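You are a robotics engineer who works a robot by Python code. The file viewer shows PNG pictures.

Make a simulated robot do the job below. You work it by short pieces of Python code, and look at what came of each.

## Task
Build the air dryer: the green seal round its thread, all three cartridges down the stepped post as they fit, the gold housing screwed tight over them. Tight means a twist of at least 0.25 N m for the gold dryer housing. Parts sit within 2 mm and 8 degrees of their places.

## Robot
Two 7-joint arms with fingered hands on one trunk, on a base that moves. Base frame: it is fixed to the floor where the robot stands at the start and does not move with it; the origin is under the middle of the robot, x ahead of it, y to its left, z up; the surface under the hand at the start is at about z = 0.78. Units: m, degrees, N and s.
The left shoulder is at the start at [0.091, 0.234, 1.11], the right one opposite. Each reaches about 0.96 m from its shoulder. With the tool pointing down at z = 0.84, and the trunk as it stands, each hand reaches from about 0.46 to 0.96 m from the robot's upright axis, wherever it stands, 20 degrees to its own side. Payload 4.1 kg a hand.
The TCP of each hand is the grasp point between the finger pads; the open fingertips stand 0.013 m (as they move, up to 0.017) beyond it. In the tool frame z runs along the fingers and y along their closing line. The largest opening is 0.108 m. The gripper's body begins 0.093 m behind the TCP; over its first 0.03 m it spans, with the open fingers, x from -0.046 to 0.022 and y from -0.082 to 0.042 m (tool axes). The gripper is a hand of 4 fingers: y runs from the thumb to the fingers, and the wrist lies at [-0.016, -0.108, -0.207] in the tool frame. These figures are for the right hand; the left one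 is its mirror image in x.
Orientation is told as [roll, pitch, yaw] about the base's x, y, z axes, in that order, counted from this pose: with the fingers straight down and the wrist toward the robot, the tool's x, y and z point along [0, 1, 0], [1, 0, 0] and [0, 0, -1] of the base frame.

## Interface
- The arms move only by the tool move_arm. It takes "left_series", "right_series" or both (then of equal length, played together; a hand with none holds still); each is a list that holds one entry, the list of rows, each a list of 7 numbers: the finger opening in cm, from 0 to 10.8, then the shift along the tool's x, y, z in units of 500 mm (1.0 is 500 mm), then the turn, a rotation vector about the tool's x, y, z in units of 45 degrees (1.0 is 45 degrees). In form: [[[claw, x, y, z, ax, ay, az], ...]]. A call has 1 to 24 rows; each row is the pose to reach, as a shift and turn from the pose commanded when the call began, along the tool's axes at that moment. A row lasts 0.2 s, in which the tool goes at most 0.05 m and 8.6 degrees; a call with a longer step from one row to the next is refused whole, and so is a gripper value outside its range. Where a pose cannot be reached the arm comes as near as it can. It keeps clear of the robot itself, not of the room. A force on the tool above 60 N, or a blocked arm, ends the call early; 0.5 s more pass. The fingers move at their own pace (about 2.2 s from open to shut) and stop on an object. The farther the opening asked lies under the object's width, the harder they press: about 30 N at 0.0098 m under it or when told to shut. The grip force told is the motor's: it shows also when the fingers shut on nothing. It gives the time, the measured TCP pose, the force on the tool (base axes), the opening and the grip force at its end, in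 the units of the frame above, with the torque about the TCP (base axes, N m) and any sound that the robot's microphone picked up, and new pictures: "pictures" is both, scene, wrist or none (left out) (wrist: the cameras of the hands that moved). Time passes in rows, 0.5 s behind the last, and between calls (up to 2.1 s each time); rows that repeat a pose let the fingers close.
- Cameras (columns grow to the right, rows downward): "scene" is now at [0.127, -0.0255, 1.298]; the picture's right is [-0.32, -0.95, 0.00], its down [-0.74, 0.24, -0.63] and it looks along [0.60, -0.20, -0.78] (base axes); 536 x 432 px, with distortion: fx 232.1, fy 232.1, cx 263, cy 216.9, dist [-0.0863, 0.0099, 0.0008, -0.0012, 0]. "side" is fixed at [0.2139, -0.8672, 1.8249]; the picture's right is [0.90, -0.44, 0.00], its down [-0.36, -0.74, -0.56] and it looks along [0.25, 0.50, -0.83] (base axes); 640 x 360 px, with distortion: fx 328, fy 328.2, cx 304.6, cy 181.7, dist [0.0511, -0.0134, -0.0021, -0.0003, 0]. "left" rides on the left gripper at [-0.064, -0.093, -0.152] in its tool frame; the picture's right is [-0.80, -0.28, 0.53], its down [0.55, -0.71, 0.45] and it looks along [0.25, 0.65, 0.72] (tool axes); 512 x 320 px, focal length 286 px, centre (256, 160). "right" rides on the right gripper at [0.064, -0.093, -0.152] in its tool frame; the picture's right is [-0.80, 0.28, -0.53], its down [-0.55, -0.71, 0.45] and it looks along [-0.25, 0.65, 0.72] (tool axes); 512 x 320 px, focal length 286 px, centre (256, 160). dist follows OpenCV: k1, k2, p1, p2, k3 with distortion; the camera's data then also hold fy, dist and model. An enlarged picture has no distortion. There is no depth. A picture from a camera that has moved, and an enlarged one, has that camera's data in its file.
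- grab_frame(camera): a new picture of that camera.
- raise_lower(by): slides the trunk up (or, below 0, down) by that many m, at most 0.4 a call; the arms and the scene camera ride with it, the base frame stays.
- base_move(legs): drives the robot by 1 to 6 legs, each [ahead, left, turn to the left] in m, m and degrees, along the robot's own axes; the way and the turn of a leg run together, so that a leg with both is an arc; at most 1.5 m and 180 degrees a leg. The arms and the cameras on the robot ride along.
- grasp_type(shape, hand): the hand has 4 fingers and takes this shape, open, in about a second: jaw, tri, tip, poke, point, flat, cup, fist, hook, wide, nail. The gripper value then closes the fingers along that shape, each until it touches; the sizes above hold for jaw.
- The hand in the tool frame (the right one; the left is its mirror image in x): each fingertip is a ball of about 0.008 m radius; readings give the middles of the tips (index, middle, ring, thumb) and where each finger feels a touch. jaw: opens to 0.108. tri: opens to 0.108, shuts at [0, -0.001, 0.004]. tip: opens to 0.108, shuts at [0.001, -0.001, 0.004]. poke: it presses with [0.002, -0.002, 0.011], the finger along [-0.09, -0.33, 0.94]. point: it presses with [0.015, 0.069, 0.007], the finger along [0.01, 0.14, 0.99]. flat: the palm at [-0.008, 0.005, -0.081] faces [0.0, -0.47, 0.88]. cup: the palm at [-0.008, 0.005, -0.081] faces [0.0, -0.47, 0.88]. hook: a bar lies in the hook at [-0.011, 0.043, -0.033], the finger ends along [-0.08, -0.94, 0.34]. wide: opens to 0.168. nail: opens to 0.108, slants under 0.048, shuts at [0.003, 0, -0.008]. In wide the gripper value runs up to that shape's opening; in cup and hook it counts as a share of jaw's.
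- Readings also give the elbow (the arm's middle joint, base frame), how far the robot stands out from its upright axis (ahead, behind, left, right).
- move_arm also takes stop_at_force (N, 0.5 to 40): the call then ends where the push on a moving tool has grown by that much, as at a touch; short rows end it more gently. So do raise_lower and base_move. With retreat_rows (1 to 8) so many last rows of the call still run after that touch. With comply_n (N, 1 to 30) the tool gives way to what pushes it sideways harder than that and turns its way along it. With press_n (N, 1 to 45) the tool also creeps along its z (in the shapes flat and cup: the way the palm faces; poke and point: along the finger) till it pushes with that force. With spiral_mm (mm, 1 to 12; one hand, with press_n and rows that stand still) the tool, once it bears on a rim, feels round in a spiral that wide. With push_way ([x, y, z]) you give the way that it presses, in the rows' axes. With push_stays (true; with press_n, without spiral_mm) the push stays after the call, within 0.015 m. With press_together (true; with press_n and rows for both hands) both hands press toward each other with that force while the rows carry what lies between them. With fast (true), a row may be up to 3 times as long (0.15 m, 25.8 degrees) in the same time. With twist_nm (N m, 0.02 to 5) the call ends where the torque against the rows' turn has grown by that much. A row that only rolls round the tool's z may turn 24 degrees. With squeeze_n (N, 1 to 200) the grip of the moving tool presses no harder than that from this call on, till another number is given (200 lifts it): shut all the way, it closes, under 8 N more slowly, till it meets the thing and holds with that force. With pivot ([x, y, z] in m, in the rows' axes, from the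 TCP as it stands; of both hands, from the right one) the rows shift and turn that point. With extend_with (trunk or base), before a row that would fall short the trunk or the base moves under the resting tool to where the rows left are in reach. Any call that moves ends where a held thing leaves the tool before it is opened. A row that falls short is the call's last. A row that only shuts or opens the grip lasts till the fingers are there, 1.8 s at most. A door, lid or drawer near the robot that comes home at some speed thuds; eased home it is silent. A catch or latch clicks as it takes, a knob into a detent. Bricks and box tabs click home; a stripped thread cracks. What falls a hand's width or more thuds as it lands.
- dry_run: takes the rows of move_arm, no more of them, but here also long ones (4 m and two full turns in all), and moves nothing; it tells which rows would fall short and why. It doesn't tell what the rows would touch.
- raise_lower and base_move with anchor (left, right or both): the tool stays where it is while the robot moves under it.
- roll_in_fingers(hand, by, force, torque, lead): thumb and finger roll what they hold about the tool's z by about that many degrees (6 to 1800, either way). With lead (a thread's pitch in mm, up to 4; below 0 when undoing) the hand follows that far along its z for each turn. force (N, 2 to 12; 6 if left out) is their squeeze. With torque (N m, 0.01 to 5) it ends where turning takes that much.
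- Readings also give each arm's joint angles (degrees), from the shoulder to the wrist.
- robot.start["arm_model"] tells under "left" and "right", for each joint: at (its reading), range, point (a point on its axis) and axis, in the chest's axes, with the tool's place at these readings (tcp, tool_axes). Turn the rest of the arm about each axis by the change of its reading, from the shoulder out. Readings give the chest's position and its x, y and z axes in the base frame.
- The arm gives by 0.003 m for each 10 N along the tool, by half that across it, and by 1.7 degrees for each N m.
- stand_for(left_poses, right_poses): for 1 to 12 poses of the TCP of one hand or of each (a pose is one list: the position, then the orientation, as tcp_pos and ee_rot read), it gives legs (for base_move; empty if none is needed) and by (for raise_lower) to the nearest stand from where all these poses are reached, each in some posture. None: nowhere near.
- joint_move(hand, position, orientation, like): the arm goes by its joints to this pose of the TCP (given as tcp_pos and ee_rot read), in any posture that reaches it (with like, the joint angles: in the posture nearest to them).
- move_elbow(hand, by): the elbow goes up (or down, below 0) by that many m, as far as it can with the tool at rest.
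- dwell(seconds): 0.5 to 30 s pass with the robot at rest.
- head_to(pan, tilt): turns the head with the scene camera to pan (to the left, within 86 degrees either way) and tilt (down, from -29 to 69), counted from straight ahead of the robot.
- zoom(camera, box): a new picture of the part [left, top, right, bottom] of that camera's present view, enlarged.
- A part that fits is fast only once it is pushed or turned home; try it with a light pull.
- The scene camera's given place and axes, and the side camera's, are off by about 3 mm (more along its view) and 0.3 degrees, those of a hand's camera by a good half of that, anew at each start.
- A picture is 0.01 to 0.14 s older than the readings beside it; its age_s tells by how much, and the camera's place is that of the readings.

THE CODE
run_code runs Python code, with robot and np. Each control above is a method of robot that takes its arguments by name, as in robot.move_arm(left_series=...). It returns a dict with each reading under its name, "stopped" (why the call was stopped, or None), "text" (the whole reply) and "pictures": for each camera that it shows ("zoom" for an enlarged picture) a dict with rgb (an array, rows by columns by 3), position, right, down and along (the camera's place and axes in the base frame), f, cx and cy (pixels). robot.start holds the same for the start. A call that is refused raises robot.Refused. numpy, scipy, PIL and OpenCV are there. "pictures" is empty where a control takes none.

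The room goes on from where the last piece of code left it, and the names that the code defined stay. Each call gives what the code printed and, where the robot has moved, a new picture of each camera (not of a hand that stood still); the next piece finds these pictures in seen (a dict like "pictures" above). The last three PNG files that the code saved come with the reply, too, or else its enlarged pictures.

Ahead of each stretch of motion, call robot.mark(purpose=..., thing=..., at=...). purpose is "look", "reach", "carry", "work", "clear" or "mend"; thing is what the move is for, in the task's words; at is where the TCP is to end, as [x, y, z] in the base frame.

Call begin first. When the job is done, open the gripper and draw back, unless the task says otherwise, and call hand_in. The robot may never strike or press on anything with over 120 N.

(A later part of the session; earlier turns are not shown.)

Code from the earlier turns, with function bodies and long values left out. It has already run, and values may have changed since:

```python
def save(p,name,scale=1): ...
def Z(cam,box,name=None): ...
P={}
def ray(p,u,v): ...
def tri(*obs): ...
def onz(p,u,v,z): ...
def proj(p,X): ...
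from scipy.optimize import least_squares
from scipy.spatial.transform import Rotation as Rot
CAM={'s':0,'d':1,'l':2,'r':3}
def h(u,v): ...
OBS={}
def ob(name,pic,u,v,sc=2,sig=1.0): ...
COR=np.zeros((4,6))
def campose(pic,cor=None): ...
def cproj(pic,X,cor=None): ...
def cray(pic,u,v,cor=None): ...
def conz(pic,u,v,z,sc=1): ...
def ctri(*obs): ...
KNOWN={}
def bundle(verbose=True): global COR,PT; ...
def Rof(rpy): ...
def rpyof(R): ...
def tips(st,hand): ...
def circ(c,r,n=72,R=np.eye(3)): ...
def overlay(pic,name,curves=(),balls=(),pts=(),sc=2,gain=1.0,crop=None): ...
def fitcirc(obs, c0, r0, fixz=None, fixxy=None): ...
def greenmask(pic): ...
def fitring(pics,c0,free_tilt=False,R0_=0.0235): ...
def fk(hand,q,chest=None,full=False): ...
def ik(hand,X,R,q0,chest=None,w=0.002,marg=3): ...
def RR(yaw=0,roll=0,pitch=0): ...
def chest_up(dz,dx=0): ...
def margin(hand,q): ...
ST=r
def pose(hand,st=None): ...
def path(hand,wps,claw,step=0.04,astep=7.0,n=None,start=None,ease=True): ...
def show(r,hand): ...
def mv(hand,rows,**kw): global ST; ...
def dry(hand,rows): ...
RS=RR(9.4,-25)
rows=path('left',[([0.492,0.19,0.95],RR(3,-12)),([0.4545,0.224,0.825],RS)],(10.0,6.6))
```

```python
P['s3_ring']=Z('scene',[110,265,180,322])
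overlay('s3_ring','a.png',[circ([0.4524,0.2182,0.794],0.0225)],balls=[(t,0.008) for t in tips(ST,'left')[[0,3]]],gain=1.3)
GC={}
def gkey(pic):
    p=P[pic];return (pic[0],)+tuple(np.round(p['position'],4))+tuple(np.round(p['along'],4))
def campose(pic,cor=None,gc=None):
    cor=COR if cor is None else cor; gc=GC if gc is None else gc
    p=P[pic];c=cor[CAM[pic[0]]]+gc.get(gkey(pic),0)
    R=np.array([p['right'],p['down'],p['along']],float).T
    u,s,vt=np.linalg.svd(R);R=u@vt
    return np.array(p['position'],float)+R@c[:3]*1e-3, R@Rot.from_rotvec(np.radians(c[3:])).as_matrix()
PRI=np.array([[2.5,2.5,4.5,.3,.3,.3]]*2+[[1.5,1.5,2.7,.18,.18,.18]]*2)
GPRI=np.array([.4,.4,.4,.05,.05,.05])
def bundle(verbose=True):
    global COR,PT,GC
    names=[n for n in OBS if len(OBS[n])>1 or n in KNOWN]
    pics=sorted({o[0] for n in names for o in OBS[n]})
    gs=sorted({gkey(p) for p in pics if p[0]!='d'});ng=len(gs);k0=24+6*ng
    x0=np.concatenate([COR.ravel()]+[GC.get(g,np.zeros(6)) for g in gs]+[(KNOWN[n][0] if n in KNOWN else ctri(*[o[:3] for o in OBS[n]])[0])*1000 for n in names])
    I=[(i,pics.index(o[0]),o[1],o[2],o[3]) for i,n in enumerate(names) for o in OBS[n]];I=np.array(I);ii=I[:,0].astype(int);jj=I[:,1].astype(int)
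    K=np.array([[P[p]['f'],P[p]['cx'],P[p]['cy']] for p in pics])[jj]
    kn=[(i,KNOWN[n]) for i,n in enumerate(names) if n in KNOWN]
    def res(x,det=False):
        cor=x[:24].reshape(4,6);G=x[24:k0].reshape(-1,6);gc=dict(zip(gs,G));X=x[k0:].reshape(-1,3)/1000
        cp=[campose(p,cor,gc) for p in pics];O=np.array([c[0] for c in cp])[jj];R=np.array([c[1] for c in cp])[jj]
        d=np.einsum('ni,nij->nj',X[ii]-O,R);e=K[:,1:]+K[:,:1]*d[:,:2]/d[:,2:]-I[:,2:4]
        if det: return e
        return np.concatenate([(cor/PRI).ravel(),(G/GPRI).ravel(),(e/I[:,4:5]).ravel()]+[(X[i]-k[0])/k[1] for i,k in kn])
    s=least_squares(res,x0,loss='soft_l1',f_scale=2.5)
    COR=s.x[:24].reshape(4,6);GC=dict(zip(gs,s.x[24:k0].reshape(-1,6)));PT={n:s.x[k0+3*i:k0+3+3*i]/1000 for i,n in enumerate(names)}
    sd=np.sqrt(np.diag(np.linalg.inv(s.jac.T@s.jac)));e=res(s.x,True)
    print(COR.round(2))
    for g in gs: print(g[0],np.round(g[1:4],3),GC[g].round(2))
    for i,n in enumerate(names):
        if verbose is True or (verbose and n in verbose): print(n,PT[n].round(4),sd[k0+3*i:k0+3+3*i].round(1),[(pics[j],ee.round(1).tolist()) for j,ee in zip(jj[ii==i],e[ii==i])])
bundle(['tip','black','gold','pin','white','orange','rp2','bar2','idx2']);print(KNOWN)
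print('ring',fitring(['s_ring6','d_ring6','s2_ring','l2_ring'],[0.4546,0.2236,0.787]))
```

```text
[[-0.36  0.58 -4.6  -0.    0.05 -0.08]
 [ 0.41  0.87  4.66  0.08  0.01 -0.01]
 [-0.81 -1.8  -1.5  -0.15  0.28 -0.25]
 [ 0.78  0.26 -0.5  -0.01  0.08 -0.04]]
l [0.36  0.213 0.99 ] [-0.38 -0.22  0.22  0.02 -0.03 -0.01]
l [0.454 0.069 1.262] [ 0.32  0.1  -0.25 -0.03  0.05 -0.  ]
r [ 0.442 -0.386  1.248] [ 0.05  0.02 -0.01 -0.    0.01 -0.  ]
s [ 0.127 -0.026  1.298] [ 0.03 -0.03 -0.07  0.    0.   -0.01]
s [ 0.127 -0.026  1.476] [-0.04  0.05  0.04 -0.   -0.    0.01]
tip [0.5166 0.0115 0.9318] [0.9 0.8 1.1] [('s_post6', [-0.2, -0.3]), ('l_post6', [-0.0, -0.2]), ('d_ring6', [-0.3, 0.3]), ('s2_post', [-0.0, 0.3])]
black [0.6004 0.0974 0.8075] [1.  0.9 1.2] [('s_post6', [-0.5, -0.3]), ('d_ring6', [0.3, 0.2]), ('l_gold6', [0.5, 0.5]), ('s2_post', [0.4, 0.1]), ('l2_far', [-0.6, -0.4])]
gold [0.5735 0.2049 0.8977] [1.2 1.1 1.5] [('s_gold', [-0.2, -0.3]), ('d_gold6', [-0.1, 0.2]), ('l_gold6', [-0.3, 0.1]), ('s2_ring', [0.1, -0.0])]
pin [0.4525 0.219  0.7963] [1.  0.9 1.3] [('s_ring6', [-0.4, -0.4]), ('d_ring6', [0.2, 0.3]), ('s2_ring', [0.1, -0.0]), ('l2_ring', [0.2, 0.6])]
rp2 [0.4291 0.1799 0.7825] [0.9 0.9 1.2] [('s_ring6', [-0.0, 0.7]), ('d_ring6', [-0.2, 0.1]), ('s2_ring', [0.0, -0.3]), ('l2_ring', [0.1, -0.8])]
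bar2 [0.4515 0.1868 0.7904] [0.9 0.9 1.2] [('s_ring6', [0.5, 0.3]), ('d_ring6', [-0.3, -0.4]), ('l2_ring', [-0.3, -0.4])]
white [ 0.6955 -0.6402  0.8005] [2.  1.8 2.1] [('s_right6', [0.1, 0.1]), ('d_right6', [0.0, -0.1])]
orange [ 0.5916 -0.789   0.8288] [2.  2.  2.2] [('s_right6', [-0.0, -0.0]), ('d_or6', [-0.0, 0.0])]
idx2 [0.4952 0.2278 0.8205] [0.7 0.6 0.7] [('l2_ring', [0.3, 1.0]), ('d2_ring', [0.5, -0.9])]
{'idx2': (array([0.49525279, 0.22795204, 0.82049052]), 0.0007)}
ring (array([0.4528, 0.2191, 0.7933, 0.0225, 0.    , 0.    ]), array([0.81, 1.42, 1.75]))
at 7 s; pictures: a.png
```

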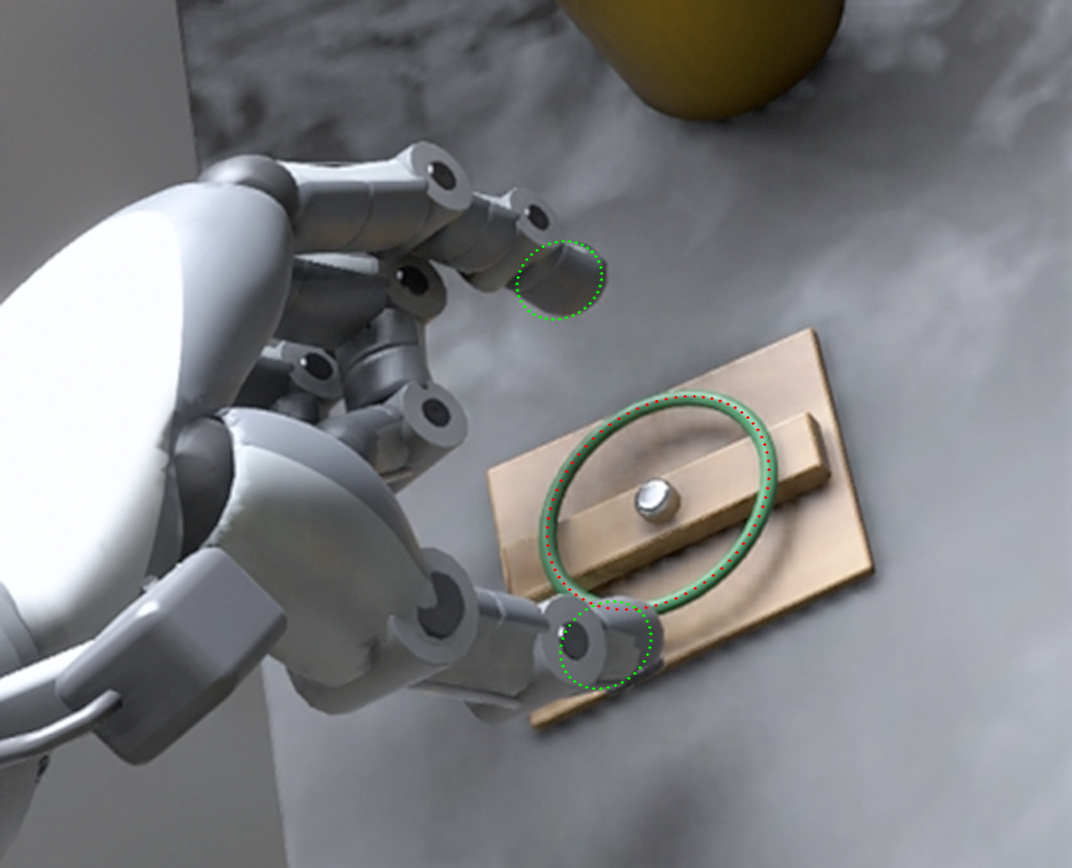

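```python
RING=np.array([0.4527,0.2190,0.7930])
RS=RR(8.0,-25)
m=np.array([0.0012,0,0.0045])
T=RING-RS@m;print(T)
rows=path('left',[(T,RS)],(6.6,6.0),step=0.012)
r=mv('left',rows,pictures='none',stop_at_force=6)
print(tips(ST,'left')[[0,3]].round(4))
P['l3_ring']=Z('left',[195,150,365,315]);P['d3_ring']=Z('side',[222,90,272,125]);P['s4_ring']=Z('scene',[120,275,180,322])
for k,n in [('l3_ring','a.png'),('d3_ring','b.png'),('s4_ring','c.png')]: overlay(k,n,[circ(RING,0.0225)],balls=[(t,0.008) for t in tips(ST,'left')[[0,3]]],gain=1.2)
```

```text
[0.45258668 0.21980629 0.79758553]
t 9.1 stopped None
  left tcp_pos [0.4537, 0.2195, 0.7974]
  left ee_rot [-25.1, -0.3, 7.8]
  left force [0.2, -0.5, 0.2]
  left moment [0.0, -0.02, -0.01]
  left width 0.0612
  left finger_force 0.0
  left fingertips [[0.0003, 0.037, 0.0045], [0.0102, -0.0042, -0.05], [0.0271, -0.0073, -0.0596], [0.0047, -0.0379, 0.0029]]
  left joint angles [0.8, 55.8, -50.7, 123.8, -1.9, -45.5, 91.4]
  * left joints allow a turn about the tool's z of: [330.0, -80.0]
[[0.4906 0.2229 0.7934]
 [0.4158 0.2174 0.7926]]
at 9 s; pictures: scene, left, side, a.png, b.png, c.png
```

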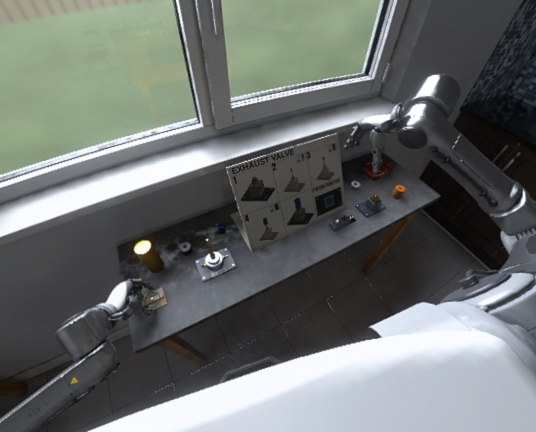

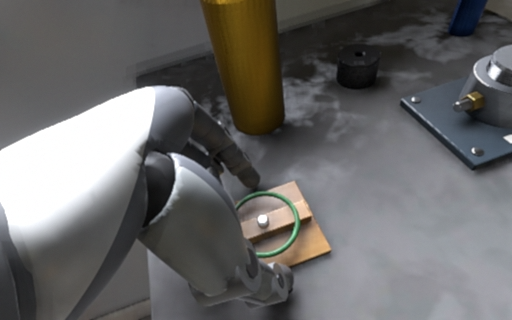

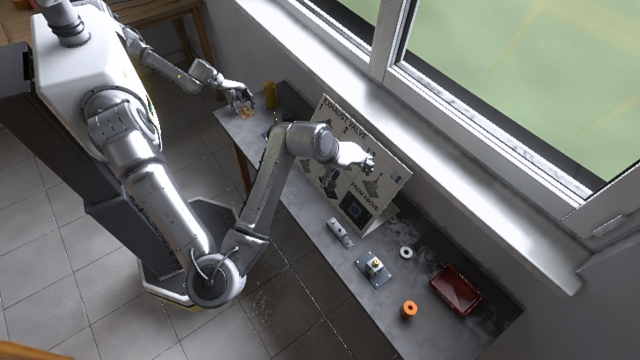

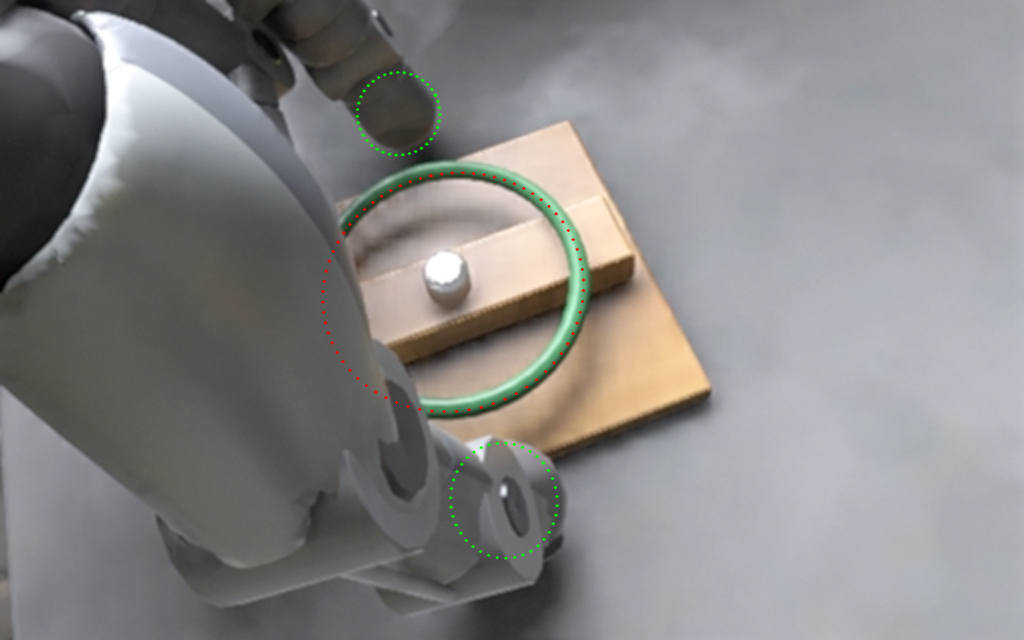

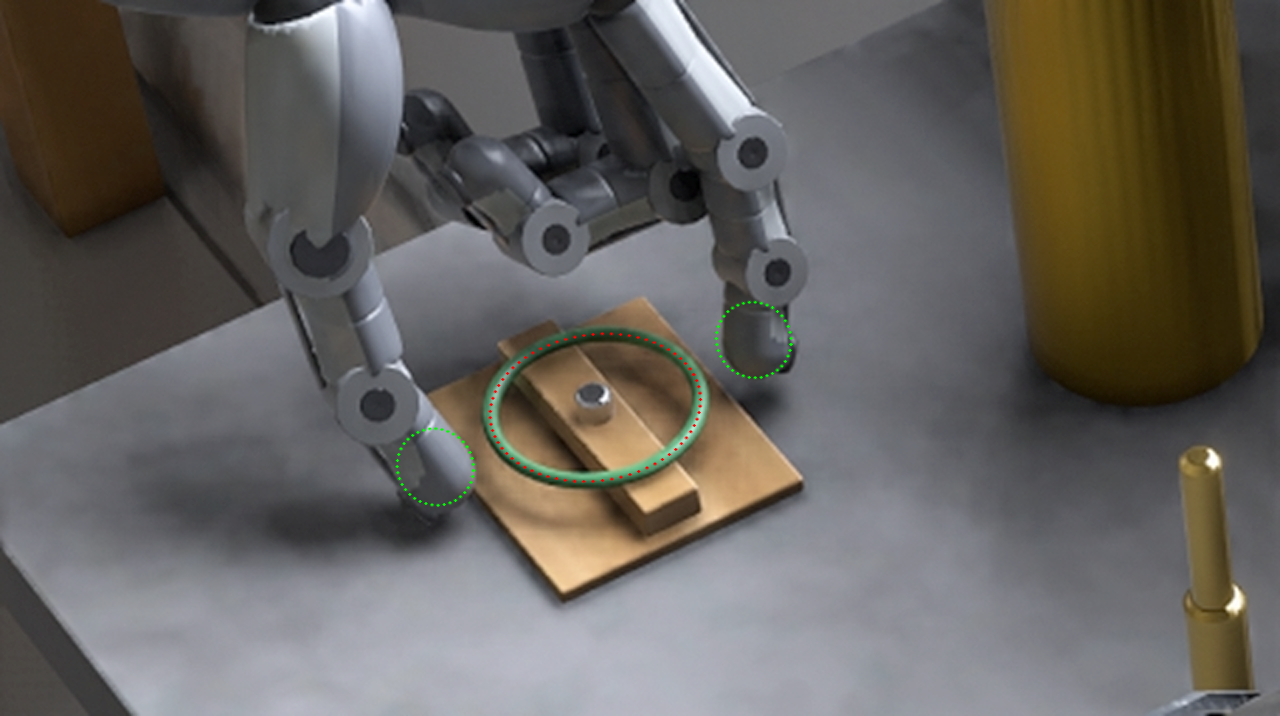

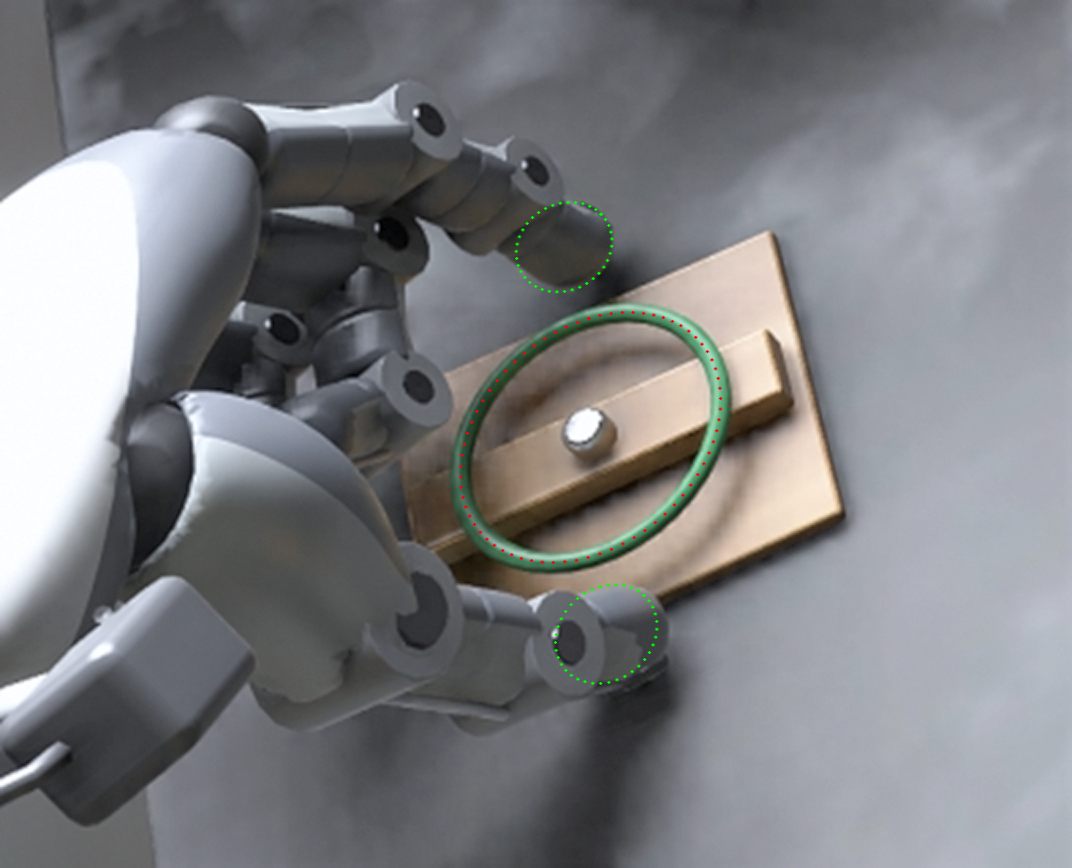

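```python
r=mv('left',[[3.6,0,0,0,0,0,0]]*3,squeeze_n=5,pictures='none')
print(tips(ST,'left')[[0,3]].round(4))
P['l4_ring']=Z('left',[195,150,365,315]);P['d4_ring']=Z('side',[222,90,272,125]);P['s5_ring']=Z('scene',[120,275,180,322])
x,q=fitring(['l4_ring','d4_ring','s5_ring'],RING,True);print(x,q)
for k,n in [('l4_ring','a.png'),('d4_ring','b.png'),('s5_ring','c.png')]: overlay(k,n,[circ(RING,0.0225)],balls=[(t,0.008) for t in tips(ST,'left')[[0,3]]],gain=1.2)
```

```text
t 10.8 stopped None
  left tcp_pos [0.4537, 0.2195, 0.7976]
  left ee_rot [-25.1, -0.3, 7.8]
  left force [0.5, 0.5, 0.1]
  left moment [0.03, -0.03, 0.0]
  left width 0.0417
  left finger_force 5.3
  left fingertips [[0.0008, 0.0269, 0.005], [0.0092, -0.0038, -0.06], [0.0269, -0.0062, -0.068], [0.0023, -0.0322, 0.0027]]
  left joint angles [0.8, 55.8, -50.7, 123.8, -1.8, -45.5, 91.4]
  * left_mean force: [-0.05, -0.03, 0.19]
  * left_touch: [[0.0002, 0.0215, 0.0038], -, -, [0.0023, -0.0262, 0.0038]]
  * right_mean force: [0.07, -0.03, -0.08]
  * left joints allow a turn about the tool's z of: [330.0, -80.0]
[[0.4806 0.2218 0.7929]
 [0.4217 0.2161 0.794 ]]
[ 0.4517  0.2188  0.7933  0.0224  0.0095 -0.0159] [0.72 1.44 1.86]
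at 11 s; pictures: scene, left, side, a.png, b.png, c.png
```

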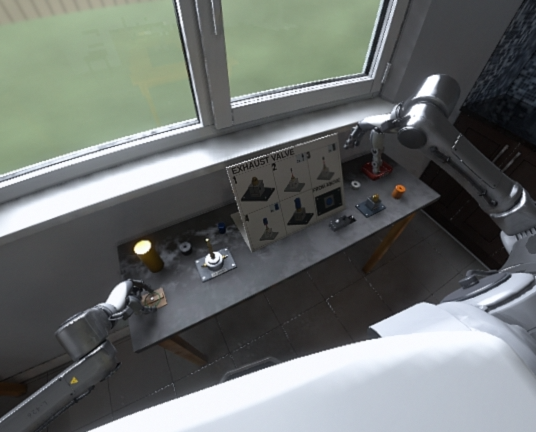

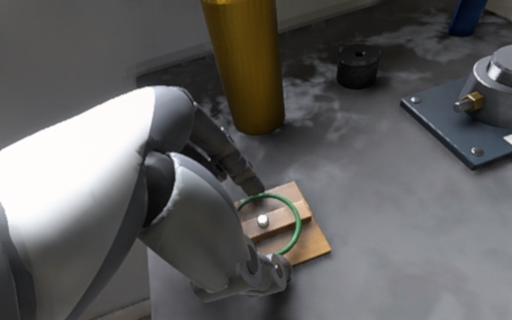

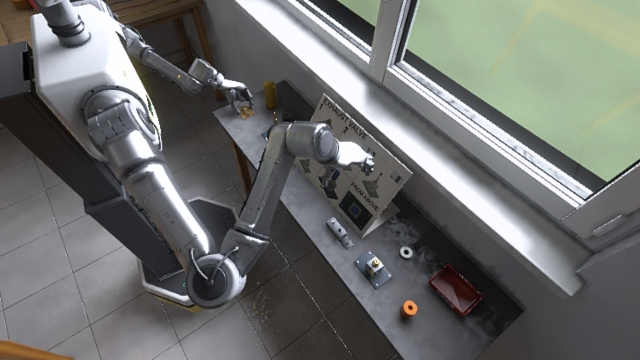

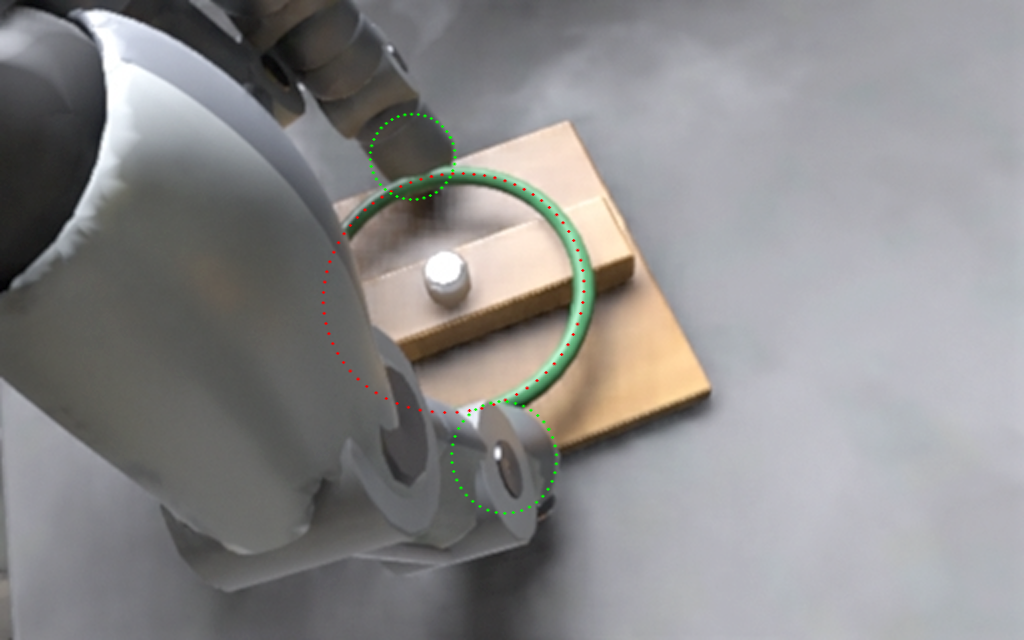

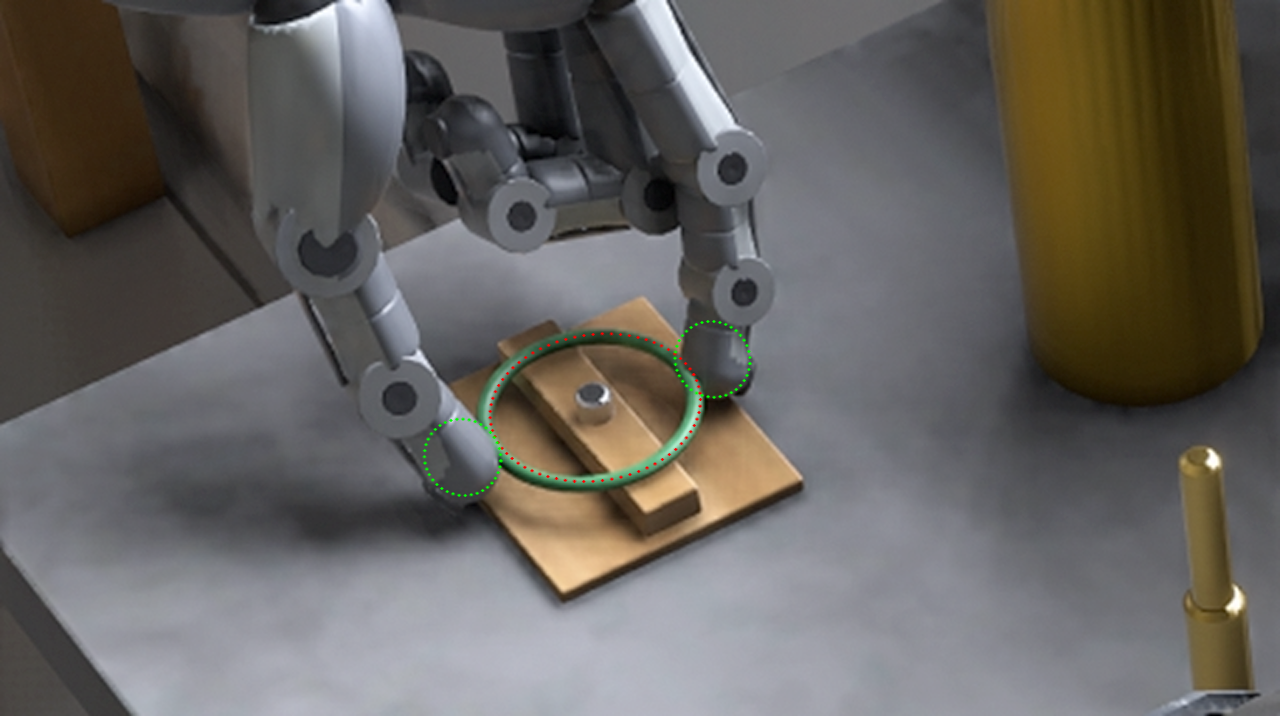

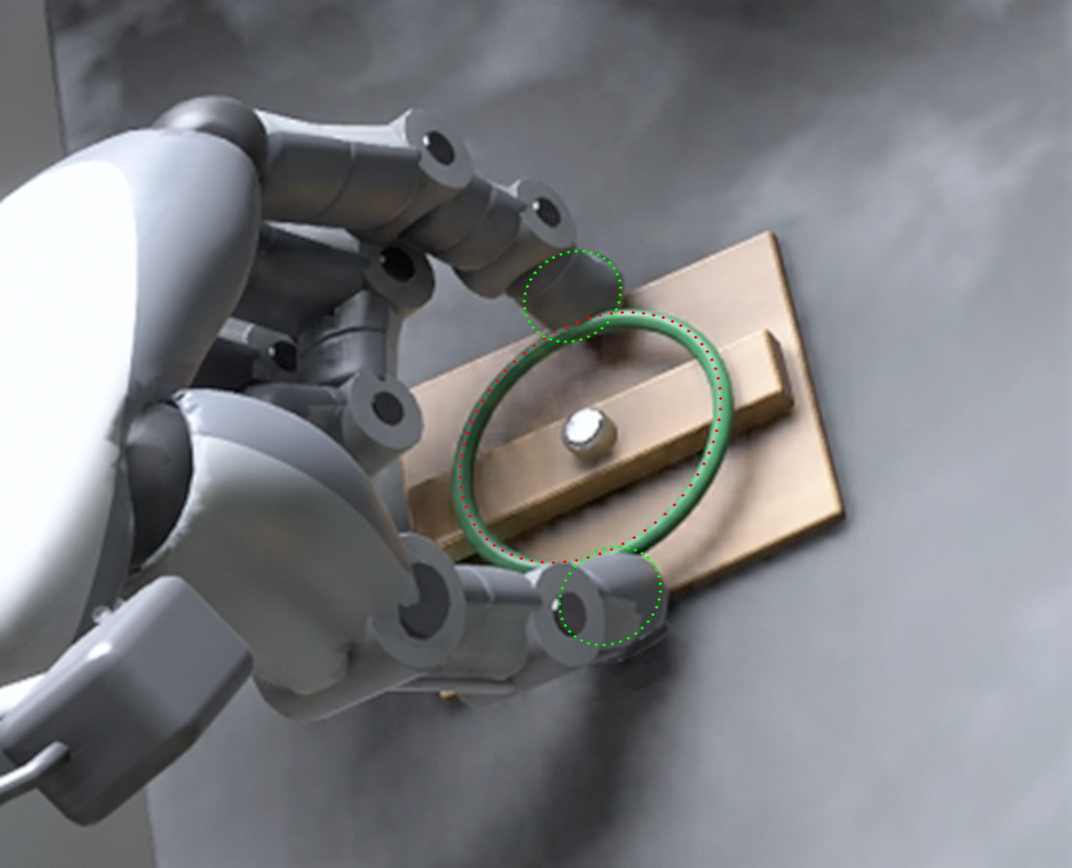

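```python
POST=np.array([0.5168,0.0113])
X,R=pose('left');ringT=R.T@(np.array([0.4517,0.2188,0.7933])-X);print(ringT)
RP=RR(-4,-25)
T=np.r_[POST,0.948]-RP@ringT
rows=path('left',[(X+[0.002,-0.002,0.035],R),([0.488,0.135,0.925],RR(0,-25)),(T+[-0.006,0.035,0.008],RP),(T,RP)],3.6,step=0.03)
dry('left',rows)
robot.mark(purpose='carry',thing='green seal',at=[0.517,0.012,0.829])
r=mv('left',rows,pictures='both')
```

```text
[ 0.00143719 -0.00209898  0.0040631 ]
13 rows: every row is in reach
left fingertips at the last pose, as now bent (base frame): [[0.546, 0.009, 0.948], [0.517, 0.047, 1.003], [0.517, 0.067, 1.003], [0.486, 0.017, 0.949]]
t 14.5 stopped None
  left tcp_pos [0.5191, 0.0135, 0.9526]
  left ee_rot [-25.1, 0.0, -3.7]
  left force [0.7, -0.4, 0.3]
  left moment [-0.01, -0.01, 0.0]
  left width 0.0422
  left finger_force 4.7
  left fingertips [[-0.0012, 0.0271, 0.0046], [0.0094, -0.0025, -0.061], [0.0265, -0.0061, -0.0687], [0.0023, -0.0322, 0.0027]]
  left joint angles [36.1, 38.8, -60.8, 131.3, 17.5, -76.3, 90.1]
  * left_touch: [[-0.0003, 0.0214, 0.0034], -, -, [0.0027, -0.0256, 0.0029]]
  * left joints allow a turn about the tool's z of: [300.0, -80.0]
at 14 s; pictures: scene, left, side
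```

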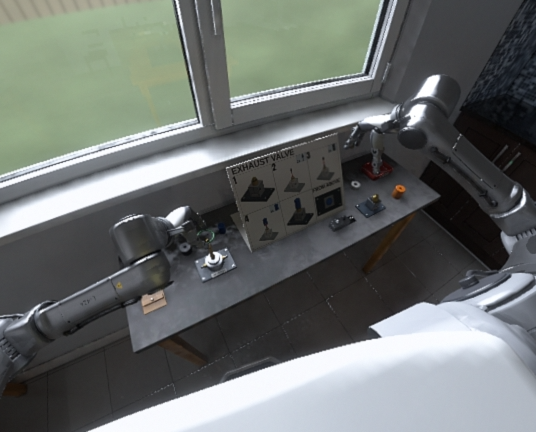

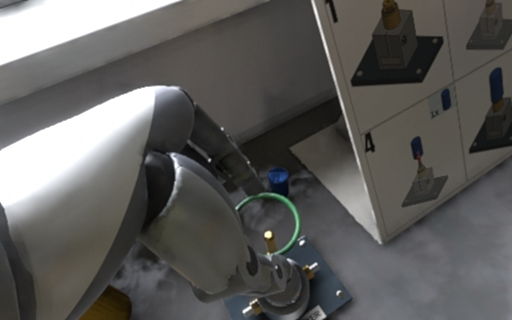

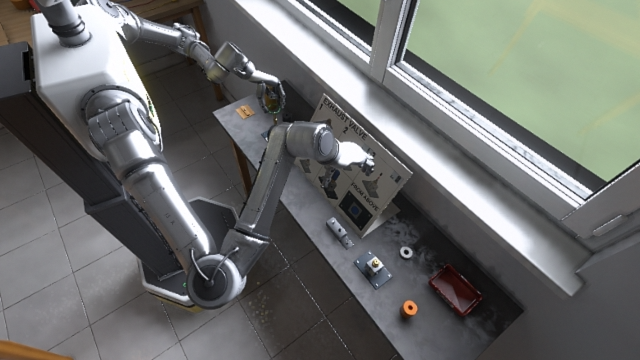

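```python
P['l5']=Z('left',[205,160,365,320]);P['d5']=Z('side',[250,80,300,130]);P['s6']=Z('scene',[175,212,250,288])
X,R=pose('left');c=X+R@ringT;print(c)
x,q=fitring(['l5','d5','s6'],c,True);print(x,q,np.degrees(x[4:]))
Rr=Rot.from_rotvec([x[4],x[5],0]).as_matrix()
for k,n in [('l5','a.png'),('d5','b.png'),('s6','c.png')]: overlay(k,n,[circ(x[:3],x[3],R=Rr)],pts=[PT[k] for k in ['tip','b_fr','blue']],sc=3 if k=='l5' else 2)
```

```text
[0.51697815 0.01321424 0.94831093]
[ 0.517   0.0119  0.95    0.0222  0.0096 -0.0028] [0.89 1.81 2.46] [ 0.55003948 -0.16042818]
at 14 s; pictures: a.png, b.png, c.png
```

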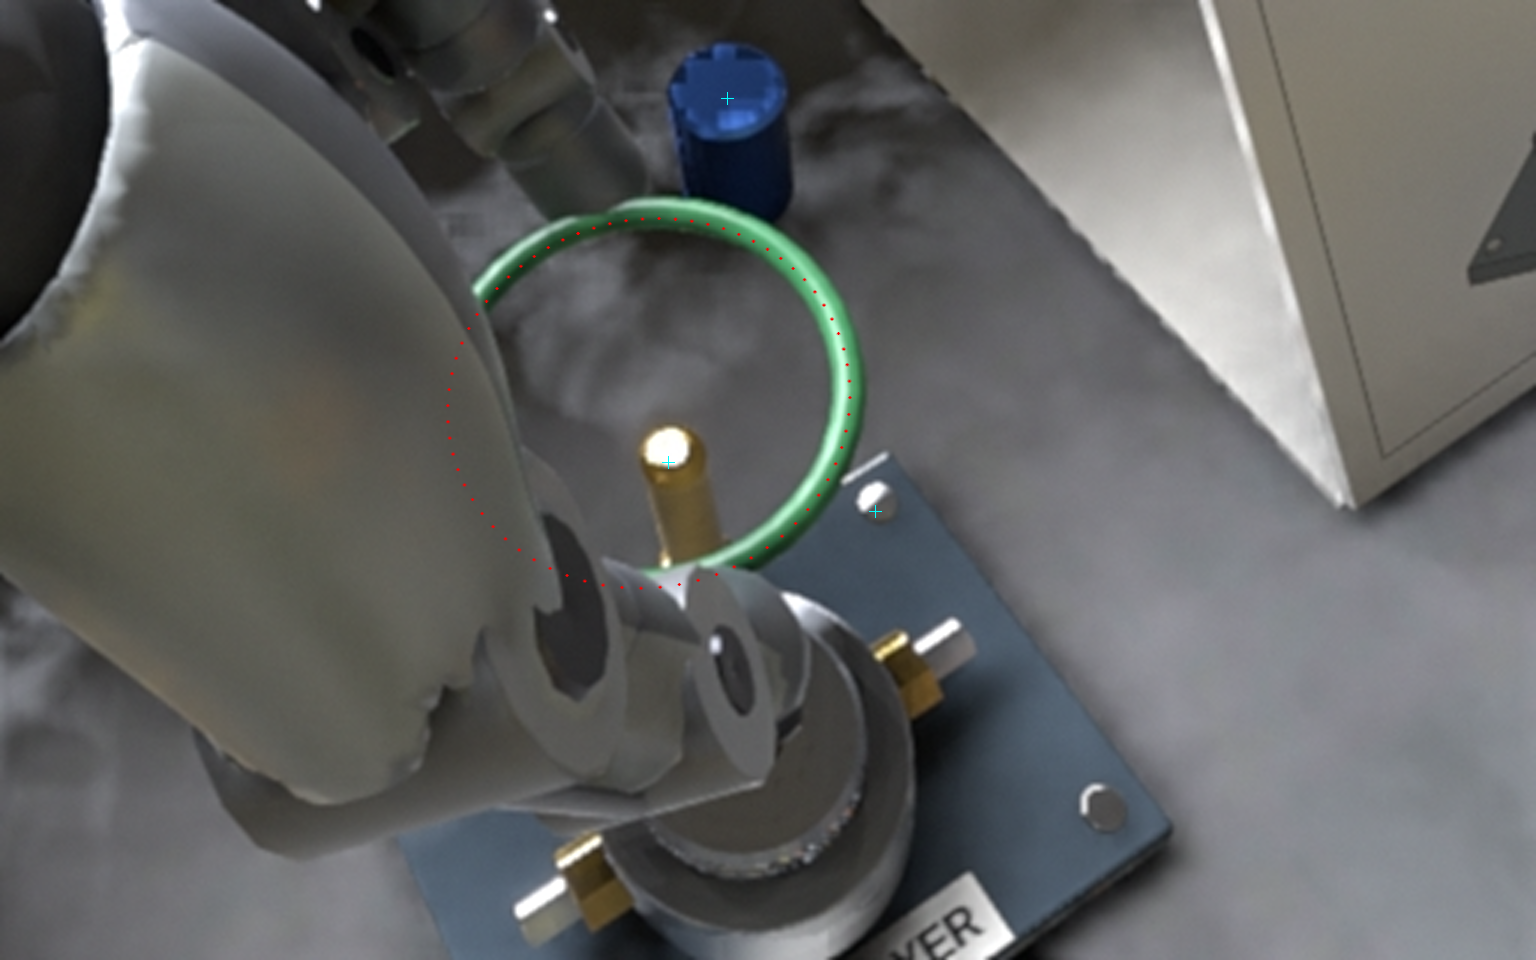

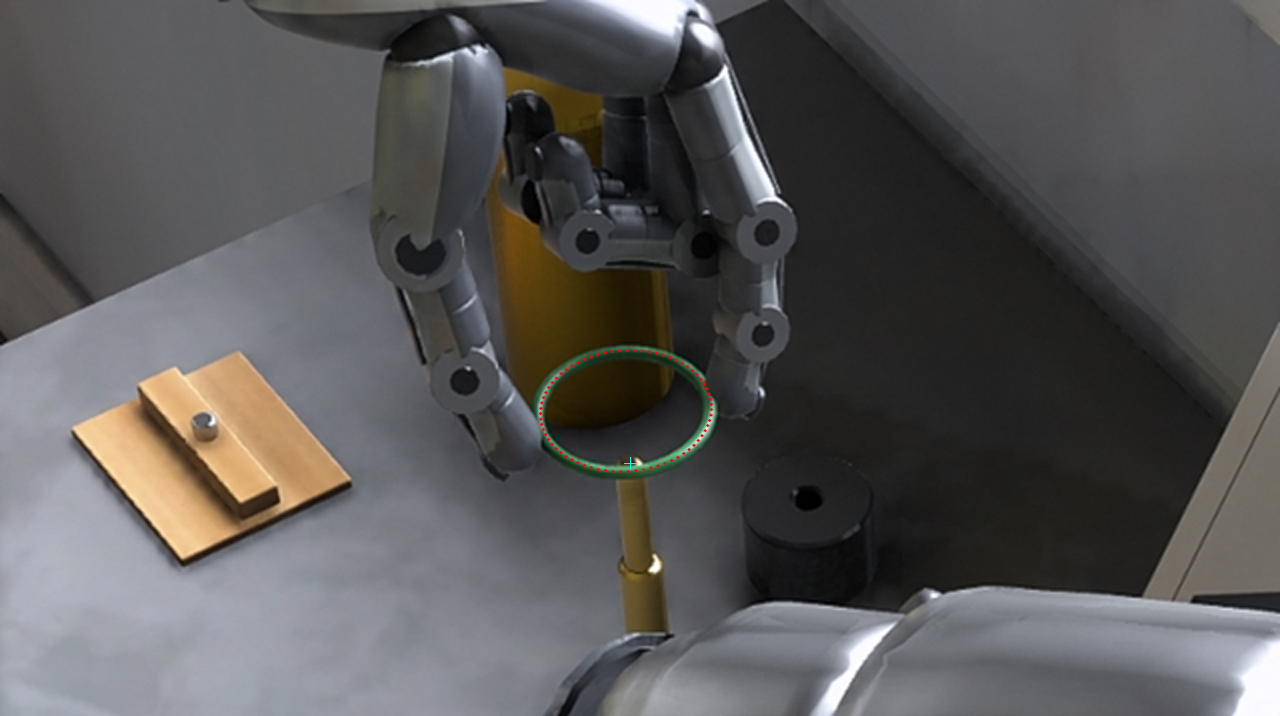

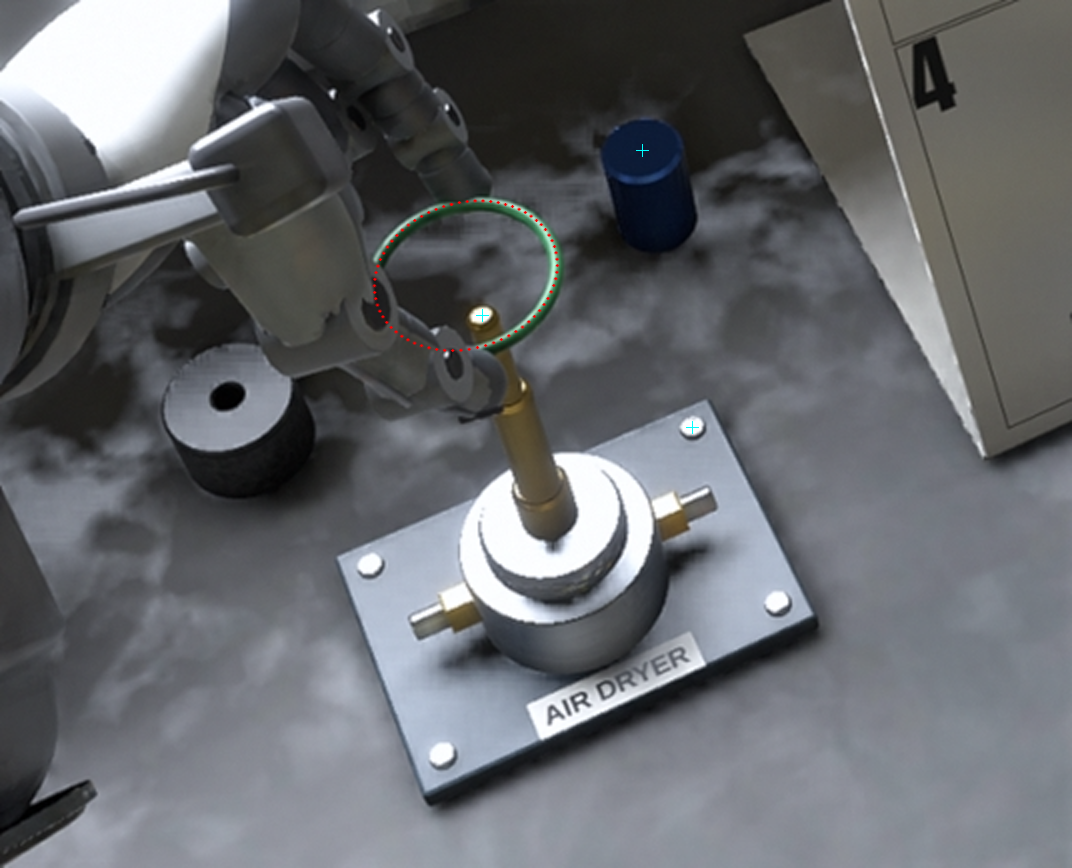

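```python
GPRI=np.array([.7,.7,.7,.1,.1,.1])
ob('tip','l5',666,446,3);ob('b_fr','l5',877,500,3);ob('blue','l5',727,90,3,1.5)
ob('b_nr','l5',1103,806,3);ob('b_nr','s_post6',800,601);ob('b_nr','s2_post',879,557)
for n,o in {'pin':('l3_ring',446,269),'rp2':('l3_ring',710,389),'rp3':('l3_ring',569,122),'bar2':('l3_ring',634,256)}.items(): ob(n,*o)
ob('step2','s_post6',430,269,2,1.5);ob('step2','l_post6',643,212,2,1.5);ob('step2','d_ring6',969,560,2,1.5);ob('step2','s2_post',570,315,2,1.5)
bundle(['tip','step2','black','gold','pin','white','orange','b_nr','b_fr','b_nl','b_fl'])
print('bolt mean',np.mean([PT[k] for k in ['b_nr','b_fr','b_nl','b_fl']],0))
x,q=fitring(['l5','d5','s6'],c,True);print(x,q,np.degrees(x[4:]))
px,py=PT['tip'][:2]
cur=[circ([px,py,z],r) for z,r in [(.8305,.0195),(.829,.0207),(.819,.0207),(.819,.0278)]]
overlay('s_post6','a.png',cur);overlay('l_post6','b.png',cur);overlay('l2_far','c.png',cur,sc=3)
```

```text
[[-0.3   0.49 -4.67 -0.01  0.03 -0.09]
 [ 0.33  0.69  3.93  0.08  0.02 -0.04]
 [-0.26 -0.9  -1.54 -0.1   0.13 -0.22]
 [ 0.75  0.14 -0.33  0.    0.08 -0.04]]
l [0.359 0.214 0.962] [ 0.13 -0.06 -0.04  0.    0.   -0.02]
l [0.36  0.213 0.99 ] [-0.56 -0.61  0.4   0.06 -0.05 -0.03]
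l [0.426 0.026 1.119] [ 0.02  0.81 -0.18 -0.07 -0.01  0.03]
l [0.454 0.069 1.262] [ 0.34 -0.29 -0.27 -0.02  0.1  -0.04]
r [ 0.442 -0.386  1.248] [ 0.16  0.03 -0.02  0.    0.02 -0.01]
s [ 0.127 -0.026  1.298] [ 0.07 -0.07 -0.2   0.    0.   -0.03]
s [ 0.127 -0.026  1.476] [-0.09  0.11  0.1  -0.   -0.    0.02]
tip [0.5167 0.0117 0.9318] [0.9 0.8 1.1] [('s_post6', [-0.4, -0.2]), ('l_post6', [-0.1, -0.5]), ('d_ring6', [-0.6, 0.3]), ('s2_post', [-0.0, 0.3]), ('l5', [0.3, 0.3])]
black [0.6007 0.0978 0.8071] [1.  0.9 1.2] [('s_post6', [-0.6, -0.3]), ('d_ring6', [0.3, 0.3]), ('l_gold6', [0.4, 0.5]), ('s2_post', [0.3, 0.1]), ('l2_far', [-0.3, -0.4])]
b_fl [0.542  0.0675 0.7885] [1.  0.8 1.3] [('s_post6', [-0.2, 0.5]), ('l_post6', [-0.0, -0.2]), ('s2_post', [-0.0, 0.0]), ('l2_far', [0.4, -0.3])]
b_nl [0.4759 0.0568 0.7885] [1.  0.8 1.2] [('s_post6', [-0.0, -0.0]), ('d_gold6', [0.8, 0.4]), ('l_post', [0.0, 0.8]), ('s2_post', [-0.0, -0.2]), ('l2_far', [-0.1, -0.5])]
b_fr [ 0.5579 -0.0333  0.789 ] [1.2 0.9 1.7] [('s_post6', [-0.0, 0.1]), ('l_post', [0.2, -0.1]), ('s2_post', [0.0, -0.2]), ('l5', [-0.2, 0.2])]
gold [0.5736 0.2052 0.8976] [1.2 1.1 1.5] [('s_gold', [-0.1, -0.3]), ('d_gold6', [-0.1, 0.2]), ('l_gold6', [-0.6, 0.1]), ('s2_ring', [0.1, -0.0])]
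pin [0.4527 0.2193 0.7961] [1.  0.9 1.3] [('s_ring6', [-0.4, -0.8]), ('d_ring6', [0.2, 0.1]), ('s2_ring', [0.2, -0.1]), ('l2_ring', [0.2, 0.3]), ('l3_ring', [-0.0, 0.8])]
white [ 0.6962 -0.6404  0.8003] [2.  1.8 2.1] [('s_right6', [0.0, 0.0]), ('d_right6', [0.0, -0.0])]
orange [ 0.5922 -0.7894  0.8286] [2.  2.1 2.3] [('s_right6', [0.0, 0.0]), ('d_or6', [0.0, -0.0])]
b_nr [ 0.4913 -0.044   0.7899] [1.3 0.9 2. ] [('l5', [-0.3, 0.3]), ('s_post6', [0.3, -0.2]), ('s2_post', [0.1, 0.0])]
step2 [0.5172 0.0117 0.8941] [0.9 0.8 1.2] [('s_post6', [0.9, -0.1]), ('l_post6', [-0.1, 0.5]), ('d_ring6', [0.6, -0.5]), ('s2_post', [-0.4, 0.1])]
bolt mean [0.51675777 0.01175798 0.78895641]
[0.5166 0.0125 0.9495 0.0223 0.008  0.01  ] [0.84 1.61 1.98] [0.45836624 0.5729578 ]
at 14 s; pictures: a.png, b.png, c.png
```

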